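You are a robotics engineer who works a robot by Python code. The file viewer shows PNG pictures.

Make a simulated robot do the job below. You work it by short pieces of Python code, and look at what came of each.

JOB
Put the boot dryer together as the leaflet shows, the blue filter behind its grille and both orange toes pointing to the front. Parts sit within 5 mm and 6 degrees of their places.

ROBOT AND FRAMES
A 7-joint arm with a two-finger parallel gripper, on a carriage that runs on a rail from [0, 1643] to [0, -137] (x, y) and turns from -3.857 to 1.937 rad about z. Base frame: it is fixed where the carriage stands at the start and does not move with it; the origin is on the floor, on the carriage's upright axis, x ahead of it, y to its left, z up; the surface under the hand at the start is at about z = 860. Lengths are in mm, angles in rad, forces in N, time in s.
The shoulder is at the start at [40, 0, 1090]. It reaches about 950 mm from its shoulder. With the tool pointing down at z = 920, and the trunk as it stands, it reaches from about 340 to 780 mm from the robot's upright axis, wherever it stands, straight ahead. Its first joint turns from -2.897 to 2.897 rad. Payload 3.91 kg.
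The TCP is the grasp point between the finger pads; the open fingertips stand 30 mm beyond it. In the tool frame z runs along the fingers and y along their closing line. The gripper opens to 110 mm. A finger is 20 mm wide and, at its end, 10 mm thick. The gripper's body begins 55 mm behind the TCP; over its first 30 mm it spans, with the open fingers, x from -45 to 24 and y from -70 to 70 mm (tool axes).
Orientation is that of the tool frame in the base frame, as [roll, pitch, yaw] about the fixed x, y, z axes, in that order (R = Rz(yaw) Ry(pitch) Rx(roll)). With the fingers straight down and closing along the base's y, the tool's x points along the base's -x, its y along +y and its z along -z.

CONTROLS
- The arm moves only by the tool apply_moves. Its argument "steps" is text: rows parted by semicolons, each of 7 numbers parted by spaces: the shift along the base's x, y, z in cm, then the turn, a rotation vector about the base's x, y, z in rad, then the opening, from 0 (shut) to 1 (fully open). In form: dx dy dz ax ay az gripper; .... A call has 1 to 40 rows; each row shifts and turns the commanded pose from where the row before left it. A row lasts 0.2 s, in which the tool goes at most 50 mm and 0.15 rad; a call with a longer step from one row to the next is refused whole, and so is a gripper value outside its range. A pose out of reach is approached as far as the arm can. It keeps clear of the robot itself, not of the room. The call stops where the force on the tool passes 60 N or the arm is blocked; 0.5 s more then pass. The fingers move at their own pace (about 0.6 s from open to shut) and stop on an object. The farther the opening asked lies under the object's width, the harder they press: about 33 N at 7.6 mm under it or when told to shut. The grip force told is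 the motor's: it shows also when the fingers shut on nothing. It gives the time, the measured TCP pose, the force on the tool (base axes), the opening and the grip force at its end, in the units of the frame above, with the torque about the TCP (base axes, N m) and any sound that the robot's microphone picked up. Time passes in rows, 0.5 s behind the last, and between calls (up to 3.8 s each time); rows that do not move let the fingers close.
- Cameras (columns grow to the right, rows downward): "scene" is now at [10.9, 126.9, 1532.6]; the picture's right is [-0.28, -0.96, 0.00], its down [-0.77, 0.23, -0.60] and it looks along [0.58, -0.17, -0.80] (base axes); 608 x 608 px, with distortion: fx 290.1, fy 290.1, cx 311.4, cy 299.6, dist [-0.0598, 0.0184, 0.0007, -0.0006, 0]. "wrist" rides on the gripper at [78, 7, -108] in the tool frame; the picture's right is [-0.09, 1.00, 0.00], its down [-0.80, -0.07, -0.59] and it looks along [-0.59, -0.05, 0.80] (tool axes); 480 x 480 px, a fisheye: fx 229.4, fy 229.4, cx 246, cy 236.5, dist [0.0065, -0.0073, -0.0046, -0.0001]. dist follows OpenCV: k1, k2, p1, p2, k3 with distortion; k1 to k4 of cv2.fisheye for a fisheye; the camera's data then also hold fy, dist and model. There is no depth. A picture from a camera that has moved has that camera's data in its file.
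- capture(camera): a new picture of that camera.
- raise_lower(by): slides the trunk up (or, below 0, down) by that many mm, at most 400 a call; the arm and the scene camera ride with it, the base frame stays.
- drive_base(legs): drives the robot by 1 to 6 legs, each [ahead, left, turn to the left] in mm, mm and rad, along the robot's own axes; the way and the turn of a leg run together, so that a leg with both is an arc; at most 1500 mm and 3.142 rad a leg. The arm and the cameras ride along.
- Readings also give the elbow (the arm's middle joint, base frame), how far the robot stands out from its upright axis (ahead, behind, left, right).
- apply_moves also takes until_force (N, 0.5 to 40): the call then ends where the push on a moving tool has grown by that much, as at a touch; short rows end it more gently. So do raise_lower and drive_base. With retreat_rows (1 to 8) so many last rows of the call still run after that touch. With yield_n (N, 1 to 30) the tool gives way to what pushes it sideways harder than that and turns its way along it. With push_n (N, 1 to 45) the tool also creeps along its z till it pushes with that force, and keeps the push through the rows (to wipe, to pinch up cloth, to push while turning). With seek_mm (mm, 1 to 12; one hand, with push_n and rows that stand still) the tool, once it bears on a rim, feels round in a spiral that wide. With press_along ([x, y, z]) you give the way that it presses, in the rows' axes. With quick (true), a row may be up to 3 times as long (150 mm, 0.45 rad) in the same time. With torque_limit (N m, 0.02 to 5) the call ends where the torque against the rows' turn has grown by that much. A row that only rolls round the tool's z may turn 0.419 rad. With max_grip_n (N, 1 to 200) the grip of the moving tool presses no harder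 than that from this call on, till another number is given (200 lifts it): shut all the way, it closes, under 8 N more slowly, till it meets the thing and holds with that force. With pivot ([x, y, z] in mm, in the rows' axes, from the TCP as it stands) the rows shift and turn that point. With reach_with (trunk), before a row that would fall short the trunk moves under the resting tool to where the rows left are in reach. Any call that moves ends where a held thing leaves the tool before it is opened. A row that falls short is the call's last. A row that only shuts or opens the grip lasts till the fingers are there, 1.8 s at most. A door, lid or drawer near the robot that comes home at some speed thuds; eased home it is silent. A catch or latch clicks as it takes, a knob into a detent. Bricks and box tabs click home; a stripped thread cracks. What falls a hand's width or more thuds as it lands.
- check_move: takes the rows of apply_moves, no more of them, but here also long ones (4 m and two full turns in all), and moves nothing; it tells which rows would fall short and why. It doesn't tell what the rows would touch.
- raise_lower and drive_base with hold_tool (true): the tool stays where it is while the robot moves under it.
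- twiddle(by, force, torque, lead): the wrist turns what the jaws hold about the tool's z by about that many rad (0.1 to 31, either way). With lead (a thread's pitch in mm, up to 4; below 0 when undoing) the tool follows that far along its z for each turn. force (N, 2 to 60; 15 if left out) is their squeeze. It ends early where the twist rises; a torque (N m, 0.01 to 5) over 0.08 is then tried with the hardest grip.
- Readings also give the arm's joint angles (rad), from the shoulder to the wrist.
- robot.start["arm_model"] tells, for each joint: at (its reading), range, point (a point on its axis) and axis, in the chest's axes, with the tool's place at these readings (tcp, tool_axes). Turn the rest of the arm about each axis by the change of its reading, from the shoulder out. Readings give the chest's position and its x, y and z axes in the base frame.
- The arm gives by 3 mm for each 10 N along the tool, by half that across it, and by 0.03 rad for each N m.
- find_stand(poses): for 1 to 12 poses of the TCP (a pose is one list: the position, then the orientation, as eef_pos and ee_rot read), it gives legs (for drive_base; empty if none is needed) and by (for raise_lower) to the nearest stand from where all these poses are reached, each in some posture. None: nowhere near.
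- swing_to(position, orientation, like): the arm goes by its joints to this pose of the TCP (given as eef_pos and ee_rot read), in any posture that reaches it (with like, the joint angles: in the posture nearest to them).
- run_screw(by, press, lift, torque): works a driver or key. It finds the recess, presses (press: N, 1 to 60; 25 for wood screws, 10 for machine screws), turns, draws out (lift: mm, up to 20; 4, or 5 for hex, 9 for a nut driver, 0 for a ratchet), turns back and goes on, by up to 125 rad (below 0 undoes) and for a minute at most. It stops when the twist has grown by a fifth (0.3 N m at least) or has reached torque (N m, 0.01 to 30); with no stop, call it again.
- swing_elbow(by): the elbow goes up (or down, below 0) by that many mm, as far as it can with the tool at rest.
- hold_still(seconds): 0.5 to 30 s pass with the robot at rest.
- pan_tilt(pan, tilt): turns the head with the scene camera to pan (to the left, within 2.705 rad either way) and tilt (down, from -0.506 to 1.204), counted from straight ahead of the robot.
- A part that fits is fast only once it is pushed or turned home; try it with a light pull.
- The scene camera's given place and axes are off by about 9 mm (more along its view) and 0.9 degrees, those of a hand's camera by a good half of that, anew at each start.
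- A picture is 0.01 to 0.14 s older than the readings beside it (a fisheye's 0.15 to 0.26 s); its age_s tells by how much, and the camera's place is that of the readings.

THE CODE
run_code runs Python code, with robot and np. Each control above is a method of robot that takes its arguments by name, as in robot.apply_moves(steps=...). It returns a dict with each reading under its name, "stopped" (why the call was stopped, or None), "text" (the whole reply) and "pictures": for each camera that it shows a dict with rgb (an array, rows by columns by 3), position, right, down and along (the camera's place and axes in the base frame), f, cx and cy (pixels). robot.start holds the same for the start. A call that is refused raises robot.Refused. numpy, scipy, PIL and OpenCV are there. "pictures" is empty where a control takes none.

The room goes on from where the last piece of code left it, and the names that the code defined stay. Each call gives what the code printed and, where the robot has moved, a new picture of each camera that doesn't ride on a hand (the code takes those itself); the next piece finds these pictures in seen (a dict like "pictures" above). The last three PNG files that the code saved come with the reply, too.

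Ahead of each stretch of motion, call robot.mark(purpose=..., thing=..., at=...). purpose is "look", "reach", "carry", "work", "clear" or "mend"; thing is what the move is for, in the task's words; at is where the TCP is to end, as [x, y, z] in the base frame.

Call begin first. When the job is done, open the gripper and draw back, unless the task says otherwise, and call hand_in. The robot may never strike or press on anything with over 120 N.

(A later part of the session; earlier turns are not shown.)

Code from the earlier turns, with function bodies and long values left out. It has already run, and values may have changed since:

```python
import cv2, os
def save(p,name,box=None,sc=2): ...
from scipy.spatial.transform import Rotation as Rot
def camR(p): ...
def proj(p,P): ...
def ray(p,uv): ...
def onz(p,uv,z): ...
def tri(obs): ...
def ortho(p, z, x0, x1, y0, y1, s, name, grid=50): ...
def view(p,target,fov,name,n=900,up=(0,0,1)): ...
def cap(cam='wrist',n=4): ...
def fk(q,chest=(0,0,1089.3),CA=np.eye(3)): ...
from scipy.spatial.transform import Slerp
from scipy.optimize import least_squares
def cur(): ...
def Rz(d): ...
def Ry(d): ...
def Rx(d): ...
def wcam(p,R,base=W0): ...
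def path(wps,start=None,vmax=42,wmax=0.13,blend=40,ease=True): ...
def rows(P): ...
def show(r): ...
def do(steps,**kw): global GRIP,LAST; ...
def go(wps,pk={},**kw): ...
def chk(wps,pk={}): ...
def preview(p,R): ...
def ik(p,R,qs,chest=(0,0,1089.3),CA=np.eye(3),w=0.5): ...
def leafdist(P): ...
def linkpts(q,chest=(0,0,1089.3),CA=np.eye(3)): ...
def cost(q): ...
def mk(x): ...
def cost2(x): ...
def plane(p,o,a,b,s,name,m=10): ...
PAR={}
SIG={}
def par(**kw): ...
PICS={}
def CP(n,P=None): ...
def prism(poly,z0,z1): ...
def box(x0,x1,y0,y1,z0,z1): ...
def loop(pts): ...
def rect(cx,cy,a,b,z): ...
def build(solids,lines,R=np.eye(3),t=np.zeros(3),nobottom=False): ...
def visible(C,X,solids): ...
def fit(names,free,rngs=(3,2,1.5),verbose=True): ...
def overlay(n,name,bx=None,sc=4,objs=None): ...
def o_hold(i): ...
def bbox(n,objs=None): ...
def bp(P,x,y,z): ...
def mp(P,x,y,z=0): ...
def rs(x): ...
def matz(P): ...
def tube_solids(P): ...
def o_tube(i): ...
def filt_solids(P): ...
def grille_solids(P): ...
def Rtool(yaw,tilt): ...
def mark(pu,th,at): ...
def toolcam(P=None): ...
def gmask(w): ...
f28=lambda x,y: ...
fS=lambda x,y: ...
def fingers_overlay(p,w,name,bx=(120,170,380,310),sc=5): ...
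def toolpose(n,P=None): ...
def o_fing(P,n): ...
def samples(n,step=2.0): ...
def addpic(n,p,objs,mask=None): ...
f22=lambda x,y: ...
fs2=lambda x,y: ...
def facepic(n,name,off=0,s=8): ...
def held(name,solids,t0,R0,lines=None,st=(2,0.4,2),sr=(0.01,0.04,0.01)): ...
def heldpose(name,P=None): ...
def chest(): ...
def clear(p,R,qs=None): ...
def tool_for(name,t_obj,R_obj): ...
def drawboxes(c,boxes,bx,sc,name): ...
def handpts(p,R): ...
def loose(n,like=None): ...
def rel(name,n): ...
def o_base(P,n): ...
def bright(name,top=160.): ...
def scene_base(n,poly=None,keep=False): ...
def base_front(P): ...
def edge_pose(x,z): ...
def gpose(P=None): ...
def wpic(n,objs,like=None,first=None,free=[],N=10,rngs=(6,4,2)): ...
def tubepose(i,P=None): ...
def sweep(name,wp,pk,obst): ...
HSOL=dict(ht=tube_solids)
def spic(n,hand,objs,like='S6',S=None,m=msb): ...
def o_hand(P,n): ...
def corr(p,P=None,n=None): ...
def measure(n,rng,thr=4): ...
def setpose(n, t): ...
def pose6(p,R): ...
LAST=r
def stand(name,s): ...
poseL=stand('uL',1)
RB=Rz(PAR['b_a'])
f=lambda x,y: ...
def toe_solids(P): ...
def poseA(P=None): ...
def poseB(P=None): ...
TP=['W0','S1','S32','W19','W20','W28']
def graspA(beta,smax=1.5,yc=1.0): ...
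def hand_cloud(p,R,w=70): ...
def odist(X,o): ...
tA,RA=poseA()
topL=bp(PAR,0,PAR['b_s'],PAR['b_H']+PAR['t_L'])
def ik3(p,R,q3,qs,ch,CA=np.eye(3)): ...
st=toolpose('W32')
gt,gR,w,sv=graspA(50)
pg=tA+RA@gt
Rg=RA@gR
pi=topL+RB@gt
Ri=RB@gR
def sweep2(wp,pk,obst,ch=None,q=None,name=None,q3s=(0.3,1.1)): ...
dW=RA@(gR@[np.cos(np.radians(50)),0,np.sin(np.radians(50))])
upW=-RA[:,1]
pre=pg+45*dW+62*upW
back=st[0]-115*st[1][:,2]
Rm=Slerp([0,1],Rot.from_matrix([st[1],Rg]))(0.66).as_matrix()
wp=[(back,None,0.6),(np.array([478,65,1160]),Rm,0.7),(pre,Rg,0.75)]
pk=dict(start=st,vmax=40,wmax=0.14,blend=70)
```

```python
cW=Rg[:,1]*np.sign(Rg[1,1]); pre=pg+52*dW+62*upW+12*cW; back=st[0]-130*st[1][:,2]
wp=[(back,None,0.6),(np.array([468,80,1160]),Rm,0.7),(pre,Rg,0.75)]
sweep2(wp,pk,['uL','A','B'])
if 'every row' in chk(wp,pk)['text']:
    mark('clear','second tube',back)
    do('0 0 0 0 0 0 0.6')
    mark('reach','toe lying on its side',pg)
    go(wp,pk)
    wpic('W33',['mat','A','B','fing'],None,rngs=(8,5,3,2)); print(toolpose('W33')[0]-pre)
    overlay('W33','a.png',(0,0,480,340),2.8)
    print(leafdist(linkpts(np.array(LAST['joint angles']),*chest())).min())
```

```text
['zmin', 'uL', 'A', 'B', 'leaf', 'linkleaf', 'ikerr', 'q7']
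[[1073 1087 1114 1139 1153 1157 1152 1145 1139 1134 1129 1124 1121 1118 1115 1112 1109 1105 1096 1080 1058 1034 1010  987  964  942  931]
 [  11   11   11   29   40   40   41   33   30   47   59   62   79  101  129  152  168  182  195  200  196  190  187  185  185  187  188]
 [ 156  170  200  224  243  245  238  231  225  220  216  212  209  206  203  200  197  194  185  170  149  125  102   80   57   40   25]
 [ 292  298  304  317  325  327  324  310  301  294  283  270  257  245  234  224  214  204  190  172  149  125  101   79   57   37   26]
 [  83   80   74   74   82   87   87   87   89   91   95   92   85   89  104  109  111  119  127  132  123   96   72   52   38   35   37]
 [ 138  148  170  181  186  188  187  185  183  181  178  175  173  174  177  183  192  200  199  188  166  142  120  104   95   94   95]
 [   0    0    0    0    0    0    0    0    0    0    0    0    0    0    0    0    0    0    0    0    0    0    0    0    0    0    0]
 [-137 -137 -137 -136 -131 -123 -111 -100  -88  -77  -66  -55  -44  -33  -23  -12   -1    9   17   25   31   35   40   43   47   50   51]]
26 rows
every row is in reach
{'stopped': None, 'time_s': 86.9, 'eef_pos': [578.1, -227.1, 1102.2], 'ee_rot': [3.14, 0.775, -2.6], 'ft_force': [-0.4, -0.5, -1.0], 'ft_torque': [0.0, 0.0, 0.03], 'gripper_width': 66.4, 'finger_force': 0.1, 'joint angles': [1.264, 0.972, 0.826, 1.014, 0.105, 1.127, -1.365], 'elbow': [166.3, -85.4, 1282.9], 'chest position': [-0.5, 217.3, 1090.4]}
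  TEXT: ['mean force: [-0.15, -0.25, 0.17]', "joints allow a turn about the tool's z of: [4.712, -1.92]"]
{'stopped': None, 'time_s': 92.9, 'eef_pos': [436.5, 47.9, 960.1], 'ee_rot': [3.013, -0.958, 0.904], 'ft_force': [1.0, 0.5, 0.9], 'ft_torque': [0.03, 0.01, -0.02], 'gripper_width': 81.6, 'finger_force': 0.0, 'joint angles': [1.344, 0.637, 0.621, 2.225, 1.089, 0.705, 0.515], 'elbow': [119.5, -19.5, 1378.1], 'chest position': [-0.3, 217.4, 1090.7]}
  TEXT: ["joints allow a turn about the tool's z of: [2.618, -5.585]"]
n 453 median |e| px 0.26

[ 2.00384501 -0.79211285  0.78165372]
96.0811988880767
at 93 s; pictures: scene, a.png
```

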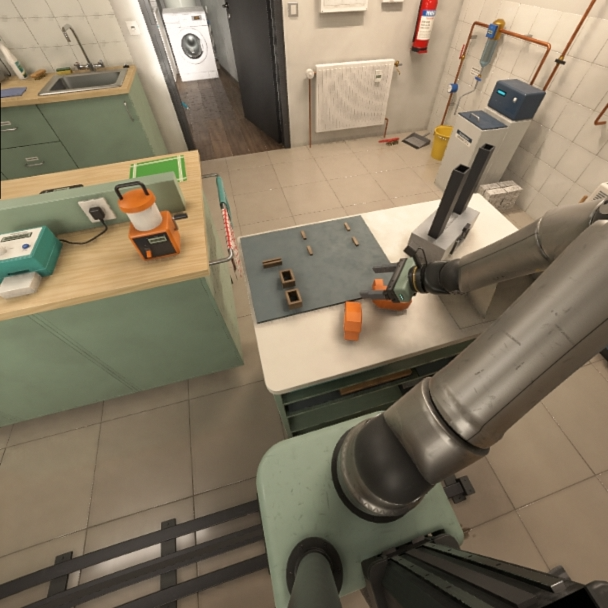

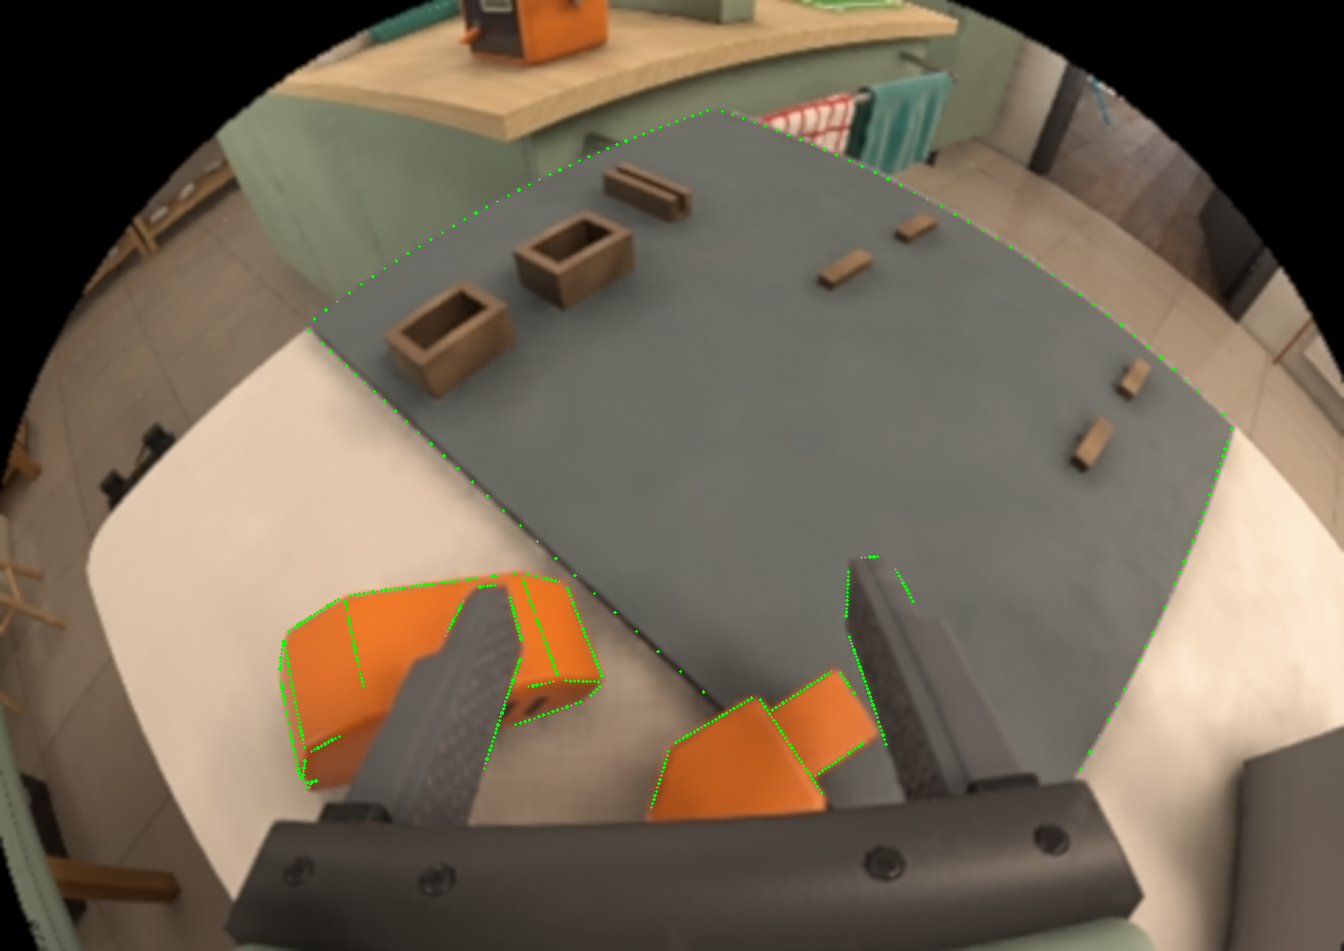

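```python
PICS['W33']['objs']+=['h1','h2']
fit(TP+['W33'],['A_','B_','o_','W33_'],(1.5,),False); print({k:round(PAR[k],1) for k in PAR if k.startswith(('A_','B_','o_'))})
tA,RA=poseA(); gt,gR,w,sv=graspA(50); pg=tA+RA@gt; Rg=RA@gR; print(w,sv,pg)
st=toolpose('W33'); wp=[(pg+10*dW+33*upW+2*cW,Rg,0.72),(pg,Rg,0.72)]; pk=dict(start=st,vmax=18,blend=12)
sweep2(wp,pk,['A','B'])
mark('reach','toe lying on its side',pg)
go(wp,pk)
wpic('W34',['mat','h1','h2','A','B','fing'],'W33'); print(Rg.T@(toolpose('W34')[0]-pg))
overlay('W34','a.png',(130,140,370,310),5.8)
```

```text
{'o_W': 41.3, 'o_sw': 34.3, 'o_st': 22.9, 'o_sl': 24.6, 'o_x0': 17.4, 'o_z0': 0.0, 'o_x1': 17.9, 'o_z1': 28.7, 'o_x2': 0.1, 'o_z2': 48.8, 'o_x3': -59.9, 'o_z3': 58.2, 'o_x4': -82.9, 'o_z4': 51.1, 'o_x5': -84.0, 'o_z5': 36.0, 'o_x6': -18.1, 'o_z6': 0.0, 'A_x': 459.3, 'A_y': 22.3, 'A_z': 29.2, 'A_a': 75.2, 'A_r': -6.0, 'A_p': -2.2, 'B_a': 157.2, 'B_p': -39.0, 'B_r': -0.8, 'B_x': 358.1, 'B_y': 141.6, 'B_z': 24.3}
51.52475780729027 -7.478179102665054 [415.85530993   2.3015022  894.83949826]
['zmin', 'A', 'B', 'leaf', 'linkleaf', 'ikerr', 'q7']
[[932 926 916 905 891 874 866]
 [ 26  22  15   6   6   9  12]
 [ 28  24  18  23  32  37  39]
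 [ 35  33  31  35  41  43  44]
 [ 93  91  86  85  85  86  88]
 [  0   0   0   0   0   0   0]
 [ 52  52  50  49  47  44  42]]
{'stopped': None, 'time_s': 94.5, 'eef_pos': [413.5, 3.1, 896.3], 'ee_rot': [3.024, -0.956, 0.899], 'ft_force': [0.2, -0.4, 0.2], 'ft_torque': [0.03, 0.01, 0.0], 'gripper_width': 78.4, 'finger_force': 0.0, 'joint angles': [1.365, 0.81, 0.517, 2.142, 1.005, 0.707, 0.421], 'elbow': [121.7, -71.1, 1328.8], 'chest position': [-0.4, 217.4, 1090.6]}
  TEXT: ["joints allow a turn about the tool's z of: [2.793, -5.236]"]
n 891 median |e| px 0.25

[ 0.32031726 -1.76614579 -0.67896413]
at 94 s; pictures: scene, a.png
```

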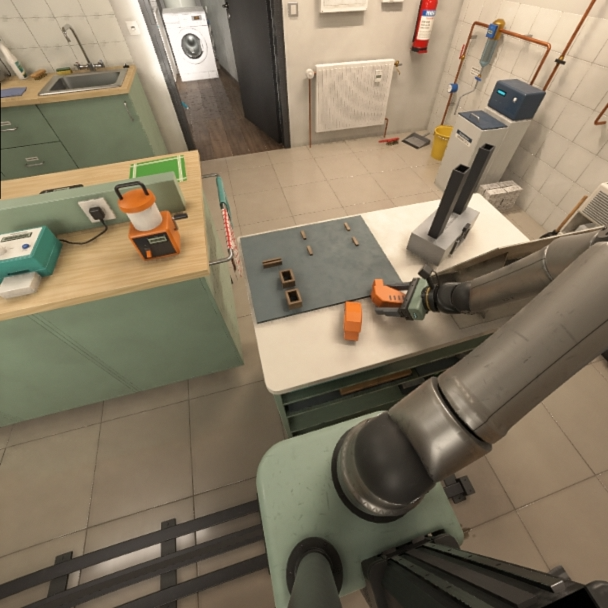

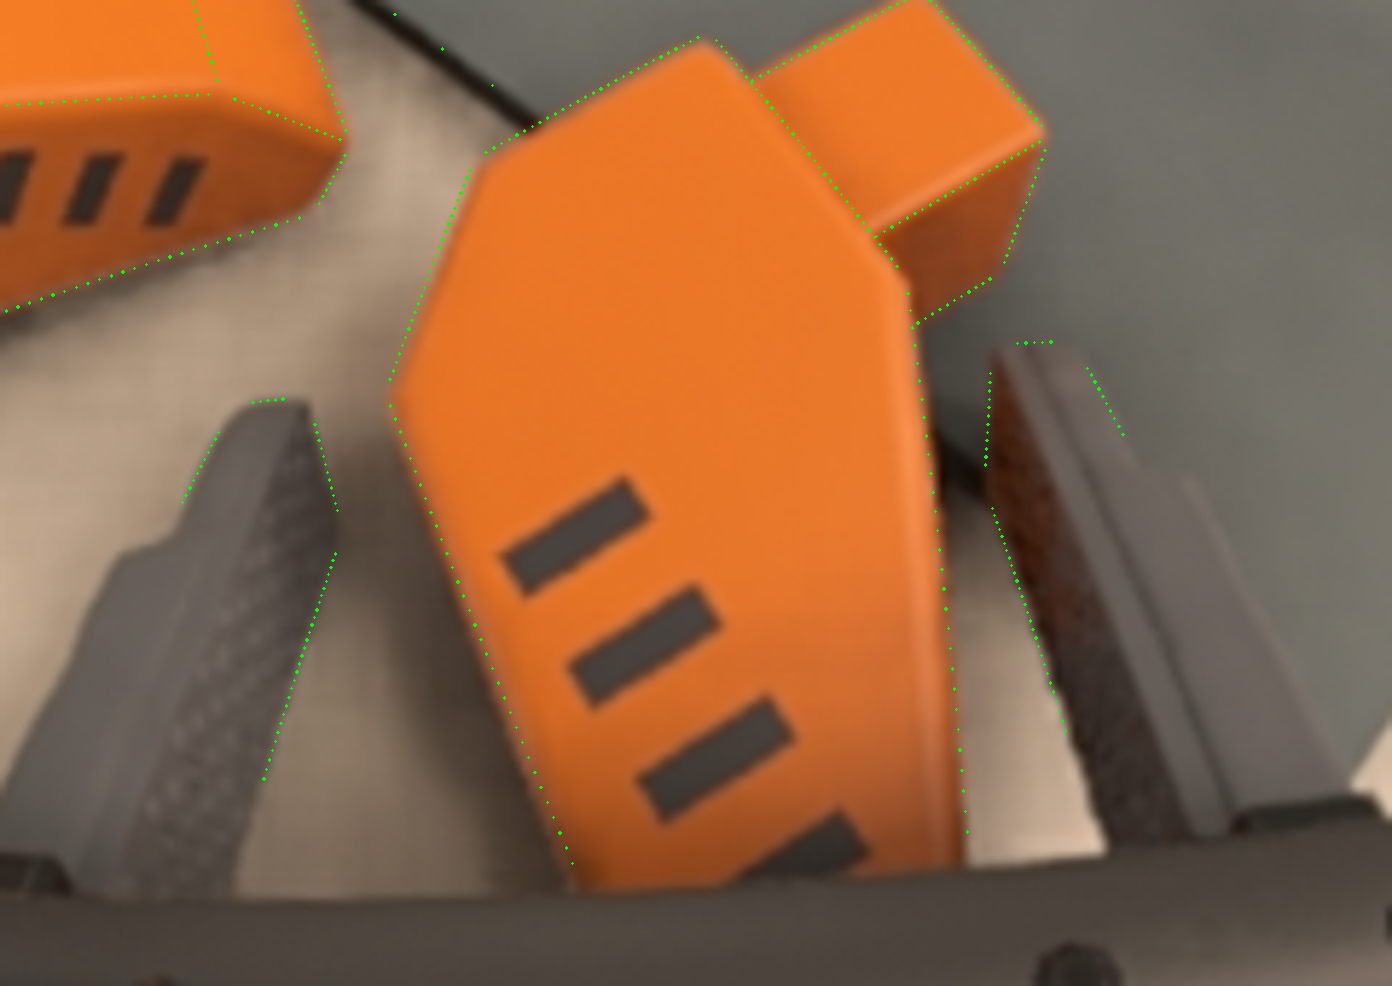

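```python
d=Rg@[0,1.2,0.8]/10
r=do(['%.3f %.3f %.3f 0 0 0 0.3'%tuple(d),'0 0 0 0 0 0 0'])
held('ha',toe_solids,-gR.T@gt,gR.T,st=(2,1.5,2),sr=(0.02,0.03,0.02)); HSOL['ha']=toe_solids
wpic('W35',['mat','h1','h2','ha','B'],'W34',first=['mat','h1','h2','B'],free=['ha_']); fit(['W35'],['ha_'],(4,2,1.5))
overlay('W35','a.png',(130,130,370,310),5.6)
```

```text
{'stopped': None, 'time_s': 96.1, 'eef_pos': [413.8, 4.3, 895.3], 'ee_rot': [3.014, -0.952, 0.906], 'ft_force': [-0.1, -0.3, 2.8], 'ft_torque': [0.1, -0.12, -0.02], 'gripper_width': 51.4, 'finger_force': 33.1, 'joint angles': [1.363, 0.808, 0.518, 2.142, 1.009, 0.7, 0.414], 'elbow': [121.7, -71.1, 1328.8], 'chest position': [-0.5, 217.3, 1090.7]}
  TEXT: ["joints allow a turn about the tool's z of: [2.793, -5.236]"]
n 765 median |e| px 0.25
ha_t0=0.1021(0.17), ha_r0=0.0003512(0.0057), ha_t1=-0.2148(0.13), ha_r1=0.005318(0.0076), ha_t2=0.1706(0.51), ha_r2=-0.02694(0.0052)
n 766 median |e| px 0.25
ha_t0=0.1467(0.17), ha_r0=0.0001478(0.0057), ha_t1=-0.238(0.13), ha_r1=0.006482(0.0075), ha_t2=0.01303(0.5), ha_r2=-0.02727(0.0052)
at 96 s; pictures: scene, a.png
```

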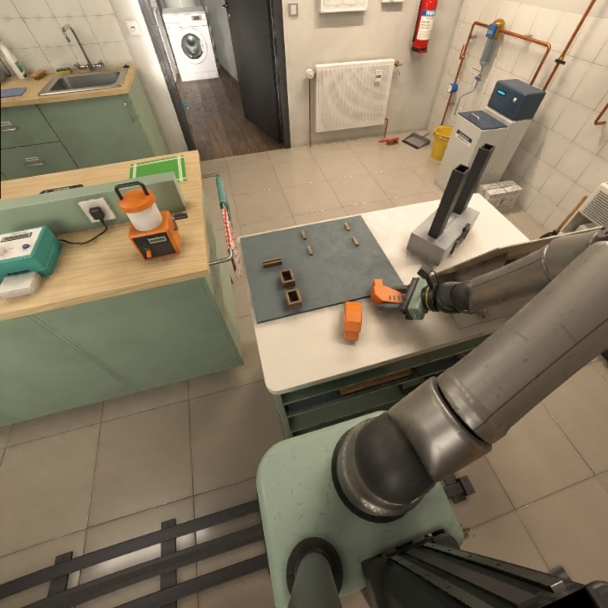

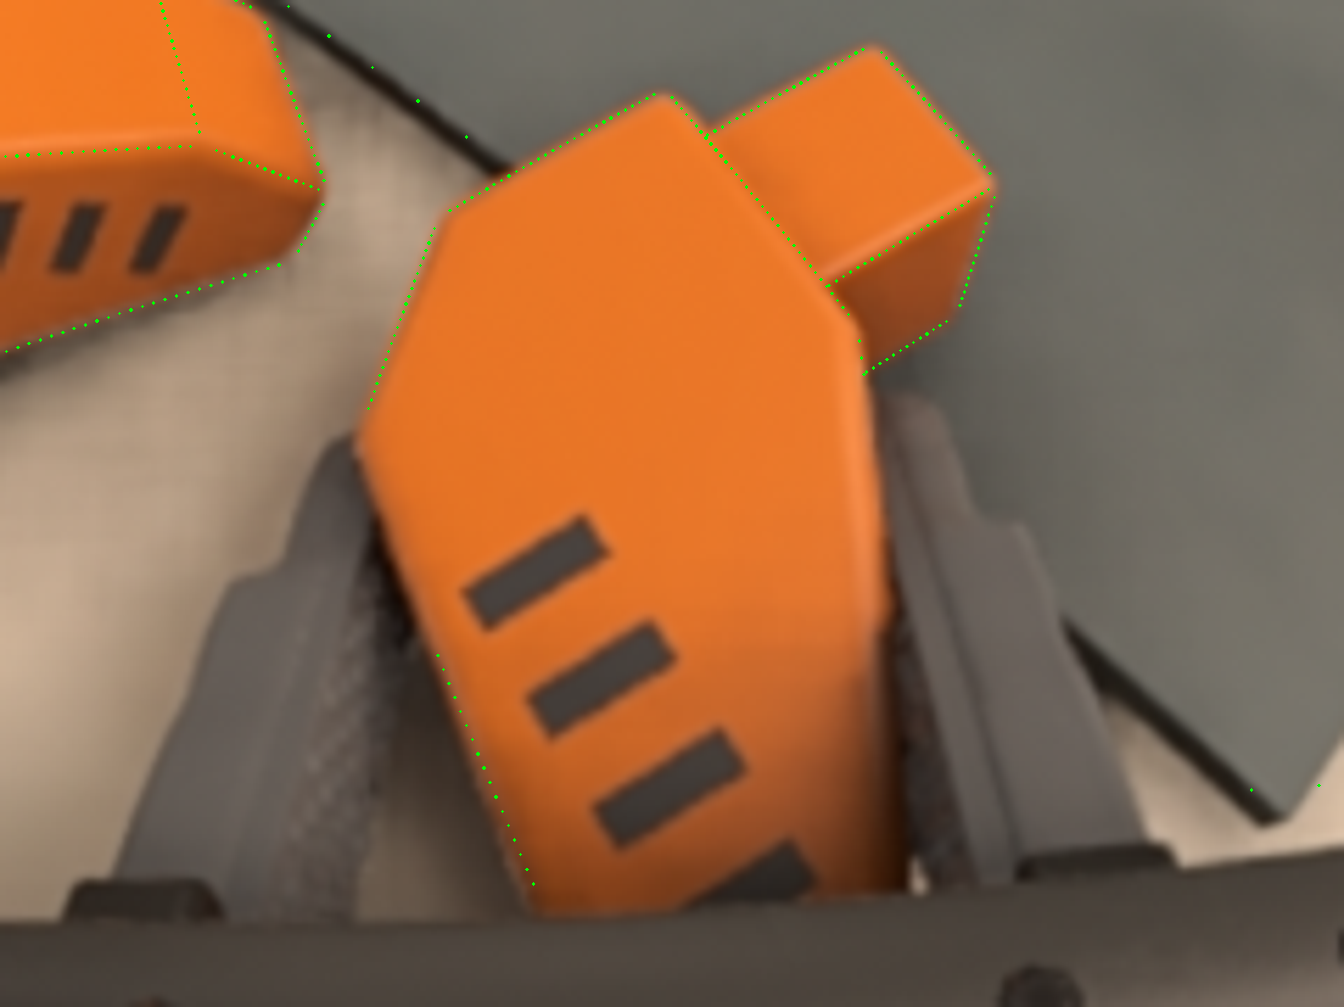

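```python
st=toolpose('W35'); RB=Rz(PAR['b_a']); pi,Ri=tool_for('ha',topL,RB); print(pi)
ride=pi+[0,350,24+50-50]
wp=[(st[0]+12*dW+33*upW+3*cW,None,0),(st[0]+60*dW+75*upW+14*cW,None,0),(np.array([505,110,1075]),Slerp([0,1],Rot.from_matrix([st[1],Ri]))(0.25).as_matrix(),0),(ride,Ri,0)]; pk=dict(start=st,vmax=28,wmax=0.12,blend=40)
q=sweep2(wp,pk,['B'],name='ha'); print(q.round(2)); r=chk(wp+[(ride-[0,0,80],)],pk)
X=hand_cloud(ride+[0,0,50],Ri,52); print('ride: lowest',X[:,2].min(),[ (dy,round(odist(X-[0,dy,0],'uL')),round(odist(X-[0,dy,0],'uR'))) for dy in range(150,360,40)])
X=hand_cloud(pi,Ri,52); print('seated',odist(X,'uR'),odist(X,'uL'))
```

```text
[ 567.20707266 -248.49547029 1188.67133061]
['zmin', 'B', 'leaf', 'linkleaf', 'ikerr', 'q7']
[[ 860  873  897  917  937  957  977  996 1016 1031 1041 1049 1057 1066 1075 1085 1096 1107 1119 1132 1145 1152]
 [  32   29   24   28   46   64   86  107  129  146  161  174  185  198  210  224  233  243  253  263  275  281]
 [  45   45   37   34   37   43   56   73   95  114  127  137  146  156  165  175  183  190  197  204  210  213]
 [  89   87   87   90   96  104  117  134  154  171  182  189  195  202  206  211  215  217  220  222  223  224]
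 [   0    0    0    0    0    0    0    0    0    0    0    0    0    0    0    0    0    0    0    0    0    0]
 [  42   44   48   51   57   72   91  110  129  147  164  180  195  210  224  237  251  264  277  290  300  300]]
[0.56 0.52 0.   1.48 1.11 1.67 3.  ]
24 rows
every row is in reach
ride: lowest 1213.9170397112894 [(150, 65, 148), (190, 61, 115), (230, 61, 99), (270, 61, 98), (310, 61, 80), (350, 65, 79)]
seated 35.656861271250364 0.95599338480082
at 96 s; pictures: scene
```

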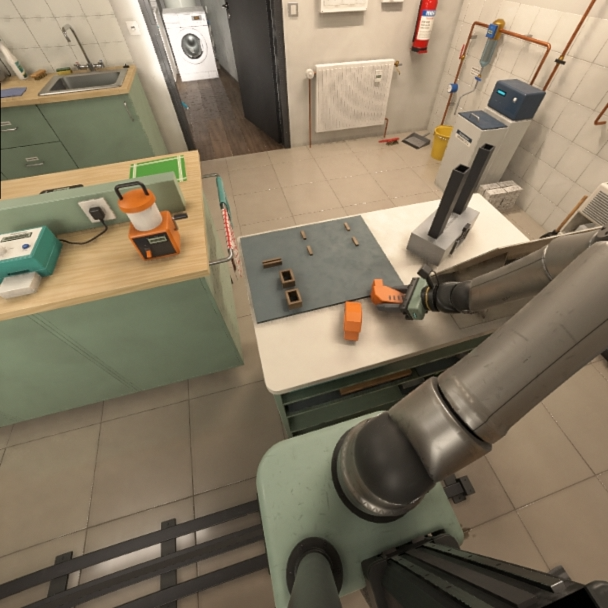

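```python
mark('carry','first orange toe',pi)
r=go(wp,pk)
if not r['stopped'] and 48<r['gripper_width']<54:
    r=robot.raise_lower(by=50); LAST=r; show(r)
    if not r['stopped'] and r['eef_pos'][2]>ride[2]+42:
        r=robot.drive_base(legs=[[0,-348,0]]); LAST=r; show(r); print(r['robot x, y, heading'])
W=cap('wrist',10); addpic('W36',W,['ha'],gmask(LAST['gripper_width'])); loose('W36'); fit(['W36'],['ha_'],(4,2,1.5))
PICS['W36']['objs']=['ha','uL','mat','h1','h2','B','base']
overlay('W36','a.png',(0,0,480,480),2.3)
```

```text
{'stopped': None, 'time_s': 100.7, 'eef_pos': [565.7, 104.2, 1213.3], 'ee_rot': [-1.974, 0.339, -0.402], 'ft_force': [-0.2, -0.4, -0.5], 'ft_torque': [0.01, -0.02, -0.01], 'gripper_width': 51.4, 'finger_force': 32.5, 'joint angles': [0.588, 0.513, 0.038, 1.482, 1.089, 1.655, 3.009], 'elbow': [221.6, 98.4, 1403.5], 'chest position': [-0.2, 217.0, 1090.4]}
  TEXT: ["joints allow a turn about the tool's z of: [0.0, -6.283]"]
{'stopped': None, 'time_s': 101.9, 'eef_pos': [566.1, 103.8, 1262.0], 'ee_rot': [-1.972, 0.339, -0.401], 'ft_force': [0.2, 0.4, -0.1], 'ft_torque': [-0.02, 0.0, -0.05], 'gripper_width': 51.4, 'finger_force': 32.9, 'joint angles': [0.592, 0.515, 0.045, 1.482, 1.086, 1.653, 3.009], 'elbow': [223.9, 98.6, 1452.1], 'chest position': [0.6, 218.0, 1139.0]}
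{'stopped': None, 'time_s': 104.3, 'eef_pos': [565.5, -248.4, 1262.4], 'ee_rot': [-1.972, 0.339, -0.404], 'ft_force': [0.3, 0.7, -1.2], 'ft_torque': [0.02, 0.03, 0.03], 'gripper_width': 51.4, 'finger_force': 32.9, 'joint angles': [0.592, 0.515, 0.045, 1.482, 1.086, 1.655, 3.009], 'elbow': [223.8, -251.6, 1448.0], 'chest position': [-0.3, -132.0, 1139.5]}
[-1.6, -130.3, -0.008]
n 155 median |e| px 0.36
ha_t0=-0.08901(0.19), ha_r0=-0.004269(0.0068), ha_t1=-0.7802(0.15), ha_r1=0.007333(0.0083), ha_t2=-0.04498(0.63), ha_r2=-0.0281(0.0063)
at 104 s; pictures: scene, a.png
```

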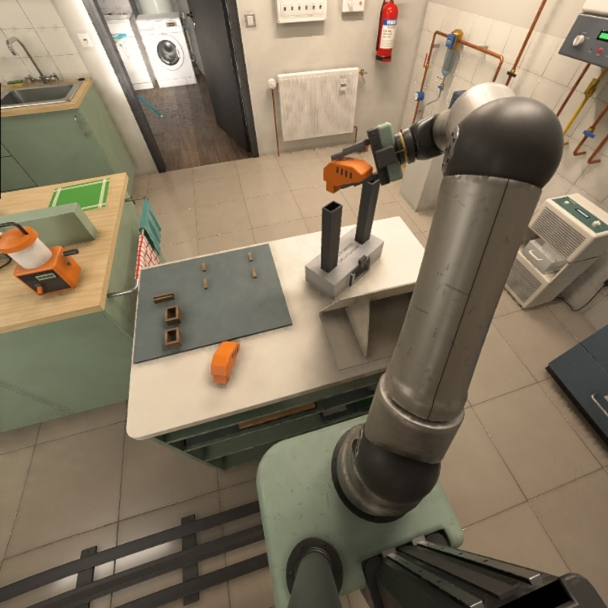

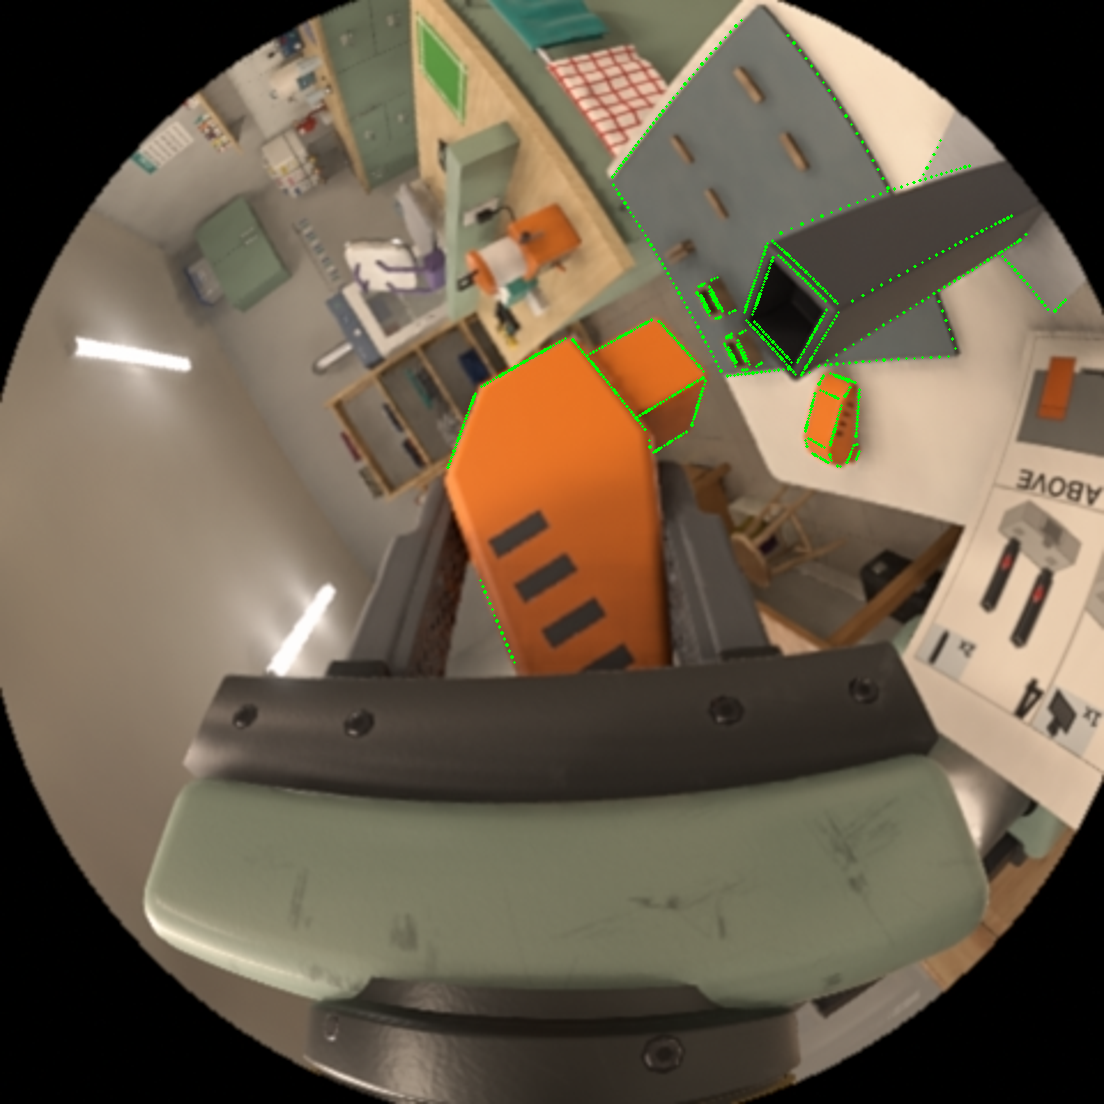

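```python
PICS['W36']['objs']=['ha','uL','mat','h1','h2']
for i in range(3): SIG[f'W36_r{i}']=0.004
fit(['W36'],['W36_'],(4,2),False)
msd=np.ones((608,608),np.uint8); cv2.fillPoly(msd,[np.array([[440,100],[608,100],[608,608],[310,608],[316,308],[345,286],[415,275]])],0)
spic('S36','W36',['base','mat','h1','h2','uL','uR'],m=msd)
for i in range(3): SIG[f'S36_r{i}']=0.004
fit(['S36'],['S36_'],(4,2),False); PICS['S36']['objs']+=['ha','hand','B']
fit(['W36','S36'],['W36_','S36_','ha_','uL_','uR_','t_i'],(2,1.5))
def relU(name,n,pose):
    t,R=toolpose(n); a,B=heldpose(name); tu,Ru=pose(); top=tu+Ru@[0,0,PAR['t_L']]
    return (Ru.T@(t+R@(a+B@[0,0,-PAR['o_sl']])-top)).round(2),Rot.from_matrix(Ru.T@R@B).as_rotvec(degrees=True).round(2)
print('spigot end rel. to mouth',relU('ha','W36',poseL))
overlay('W36','a.png',(180,80,390,230),6.5); overlay('S36','b.png',(295,130,405,300),6.5)
```

```text
n 1353 median |e| px 0.18
t_it=24.97(0.24), t_iw=36.41(0.32), uR_x=0.04962(0.5), uR_y=-0.2006(0.62), uR_z=0.5316(0.84), uR_a=0.589(1.1), uR_rx=-0.004524(0.27), uR_ry=-0.1249(0.19), uL_x=-0.1003(0.41), uL_y=0.2237(0.46), uL_z=0.3461(0.51), uL_a=-0.3444(0.39), uL_rx=0.1917(0.14), uL_ry=0.01142(0.1), ha_t0=-0.3731(0.14), ha_r0=-0.005083(0.0041), ha_t1=-0.5938(0.11), ha_r1=-0.003532(0.005), ha_t2=0.8484(0.38), ha_r2=-0.01837(0.0046)
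spigot end rel. to mouth (array([-0.52, -1.19, 48.01]), array([0.02, 0.58, 0.77]))
at 104 s; pictures: a.png, b.png
```

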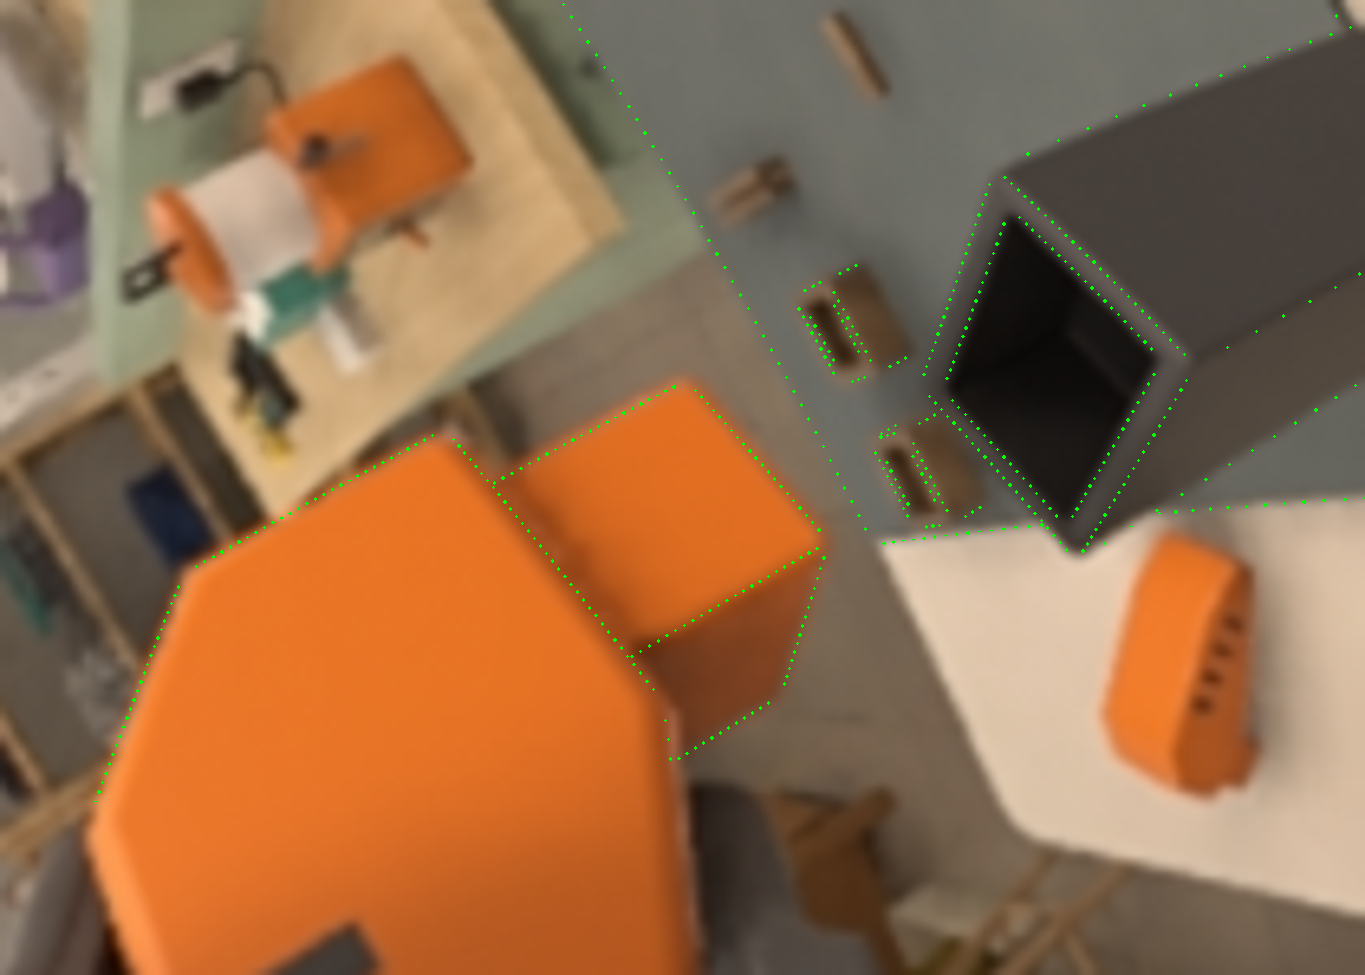

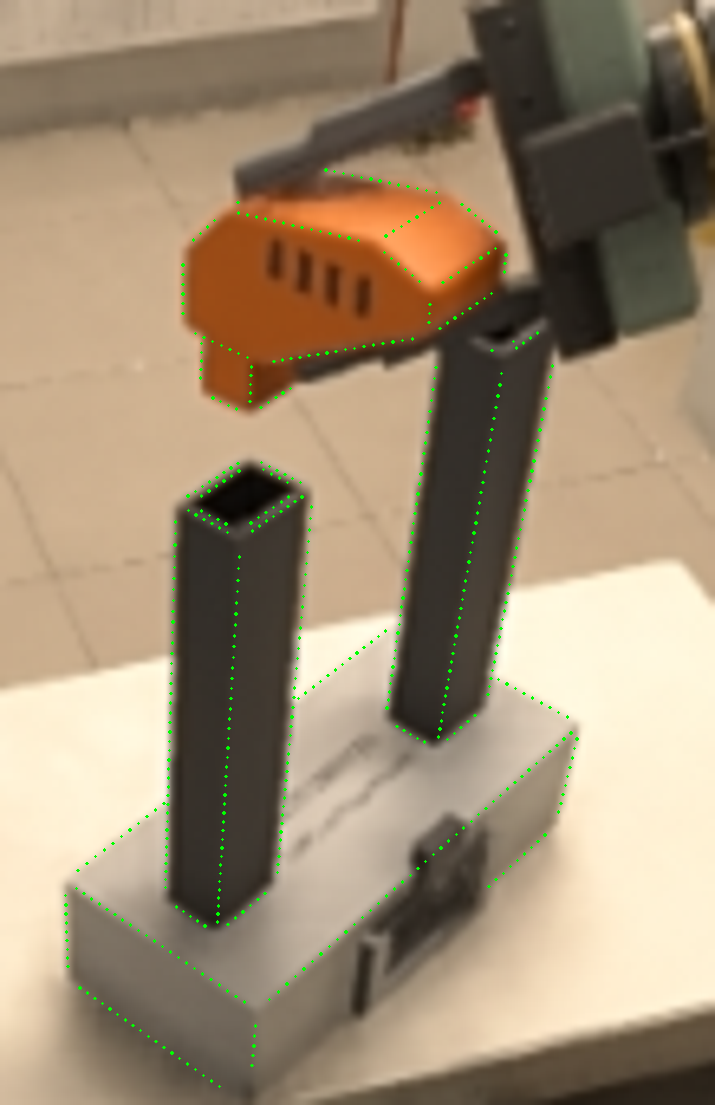

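```python
def aim(name,pose,h):
    tu,Ru=pose(); return tool_for(name,tu+Ru@[0,0,PAR['t_L']+PAR['o_sl']+h],Ru)
st=toolpose('W36'); p,R=aim('ha',poseL,5)
wp=[(p,R,0)]; pk=dict(start=st,vmax=12)
if 'every row' in chk(wp+[(p-[0,0,34],)],pk)['text']:
    mark('carry','first orange toe',p-[0,0,29])
    go(wp,pk)
    def both(k,like,name,u,pose,wobjs,sobjs):
        n=f'W{k}'; addpic(n,cap('wrist',10),[u,name]+wobjs,gmask(LAST['gripper_width'])); loose(n,f'W{like}')
        for i in range(3): SIG[f'{n}_r{i}']=0.004
        fit([n],[n+'_'],(5,3,2),False)
        s=f'S{k}'; spic(s,n,sobjs,m=msd)
        for i in range(3): SIG[f'{s}_r{i}']=0.004
        fit([s],[s+'_'],(4,2),False); PICS[s]['objs']=sobjs+[name,'hand']
        fit([n,s],[n+'_',s+'_',name+'_'],(2,1.5)); print('spigot end rel. to mouth',relU(name,n,pose))
    both(37,36,'ha','uL',poseL,['mat'],['base','mat','h1','h2','uL','uR'])
    overlay('W37','a.png',(230,110,350,220),9); overlay('S37','b.png',(310,160,360,225),15)
```

```text
8 rows
every row is in reach
{'stopped': None, 'time_s': 105.7, 'eef_pos': [565.0, -246.2, 1219.4], 'ee_rot': [-1.97, 0.33, -0.412], 'ft_force': [0.0, -0.2, -0.1], 'ft_torque': [-0.02, -0.02, -0.03], 'gripper_width': 51.4, 'finger_force': 33.0, 'joint angles': [0.59, 0.546, 0.042, 1.557, 1.087, 1.597, 2.909], 'elbow': [230.9, -258.0, 1444.3], 'chest position': [-0.4, -132.4, 1139.5]}
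  TEXT: ["joints allow a turn about the tool's z of: [0.0, -6.283]"]
n 1111 median |e| px 0.21
ha_t0=-0.05622(0.14), ha_r0=-0.01269(0.0047), ha_t1=-0.3023(0.1), ha_r1=0.0008386(0.0054), ha_t2=0.4165(0.38), ha_r2=-0.03258(0.0048)
spigot end rel. to mouth (array([-0.03, -1.27,  6.61]), array([-1.23,  0.04,  0.47]))
at 106 s; pictures: scene, a.png, b.png
```

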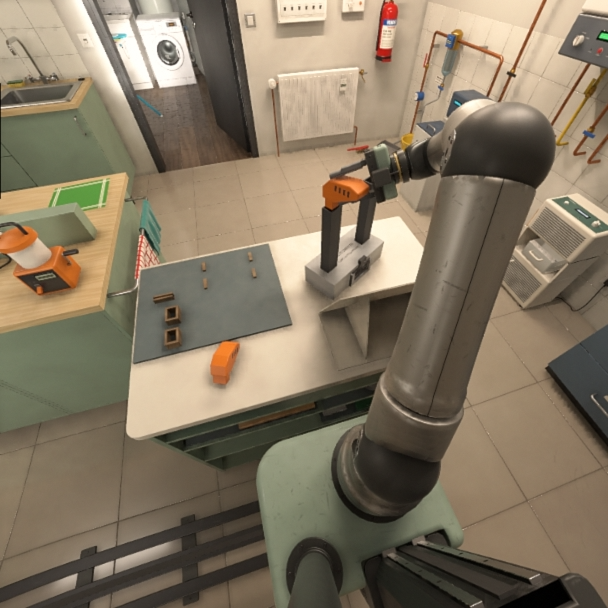

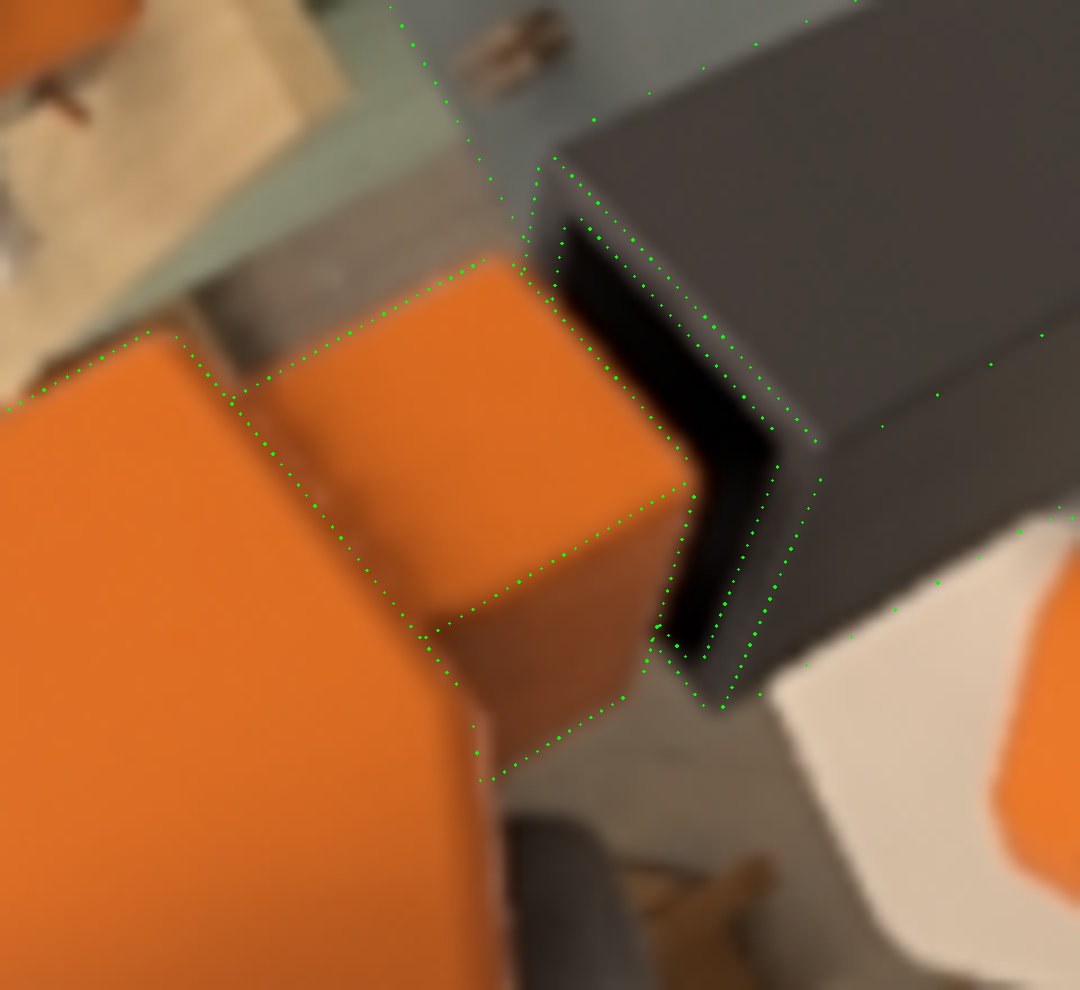

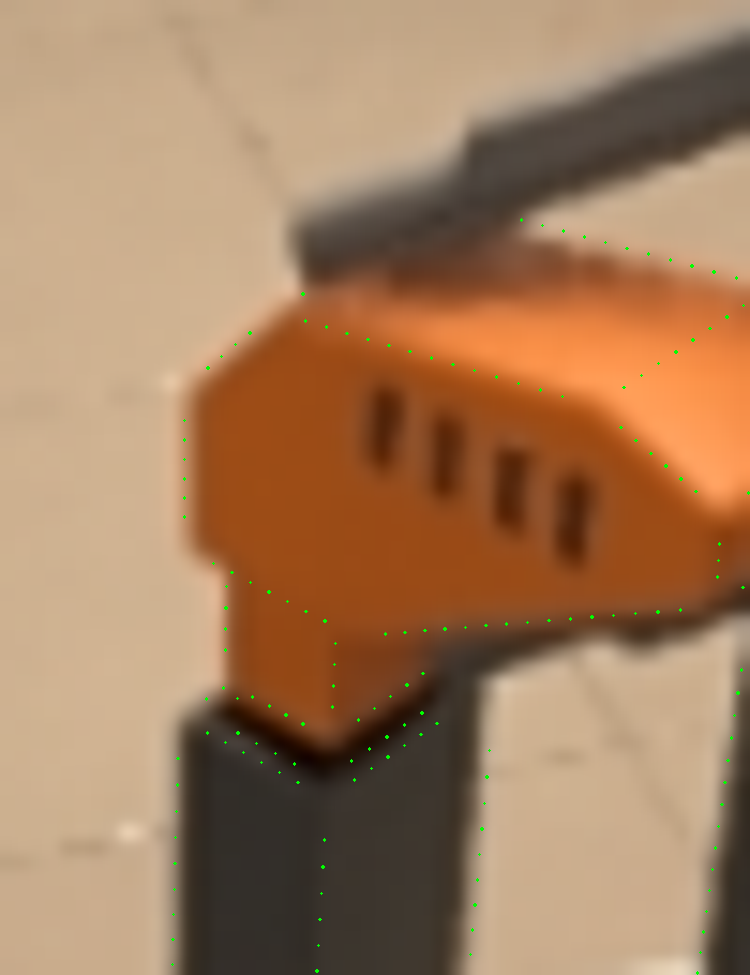

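```python
st=toolpose('W37'); p=st[0]; R=RB@Rx(0.6)@RB.T@st[1]
mark('carry','first orange toe',p-[0,0,31])
go([(p+RB@[0,0.7,-2.5],R),(p+RB@[0,0.7,-39],R)],dict(start=st,vmax=3.2,blend=0.01),until_force=5)
both(38,37,'ha','uL',poseL,['mat'],['base','mat','h1','h2','uL','uR'])
save(PICS['W38']['p'],'a.png',(200,110,340,240),8); save(PICS['S38']['p'],'b.png',(305,160,385,245),12)
```

```text
{'stopped': "stopped in row 12: the force on the tool changed by as much as was asked; the commanded pose now lies on the row's line, as far along as the tool got", 'time_s': 108.6, 'eef_pos': [564.2, -247.5, 1191.9], 'ee_rot': [-1.959, 0.332, -0.408], 'ft_force': [0.5, 0.0, 0.0], 'ft_torque': [0.0, -0.05, 0.0], 'gripper_width': 51.4, 'finger_force': 32.9, 'joint angles': [0.592, 0.581, 0.042, 1.588, 1.094, 1.573, 2.85], 'elbow': [237.2, -266.0, 1438.5], 'chest position': [-0.3, -132.5, 1139.5]}
  TEXT: ["joints allow a turn about the tool's z of: [0.175, -6.283]", "stopped in row 12: the force on the tool changed by as much as was asked; the commanded pose now lies on the row's line, as far along as the tool got"]
n 960 median |e| px 0.15
ha_t0=-0.3012(0.24), ha_r0=-0.007664(0.0066), ha_t1=-0.2288(0.17), ha_r1=0.0009409(0.0073), ha_t2=-0.2546(0.46), ha_r2=-0.00572(0.0082)
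spigot end rel. to mouth (array([ -1.07,   0.76, -22.27]), array([ 0.36,  0.3 , -0.2 ]))
at 109 s; pictures: scene, a.png, b.png
```

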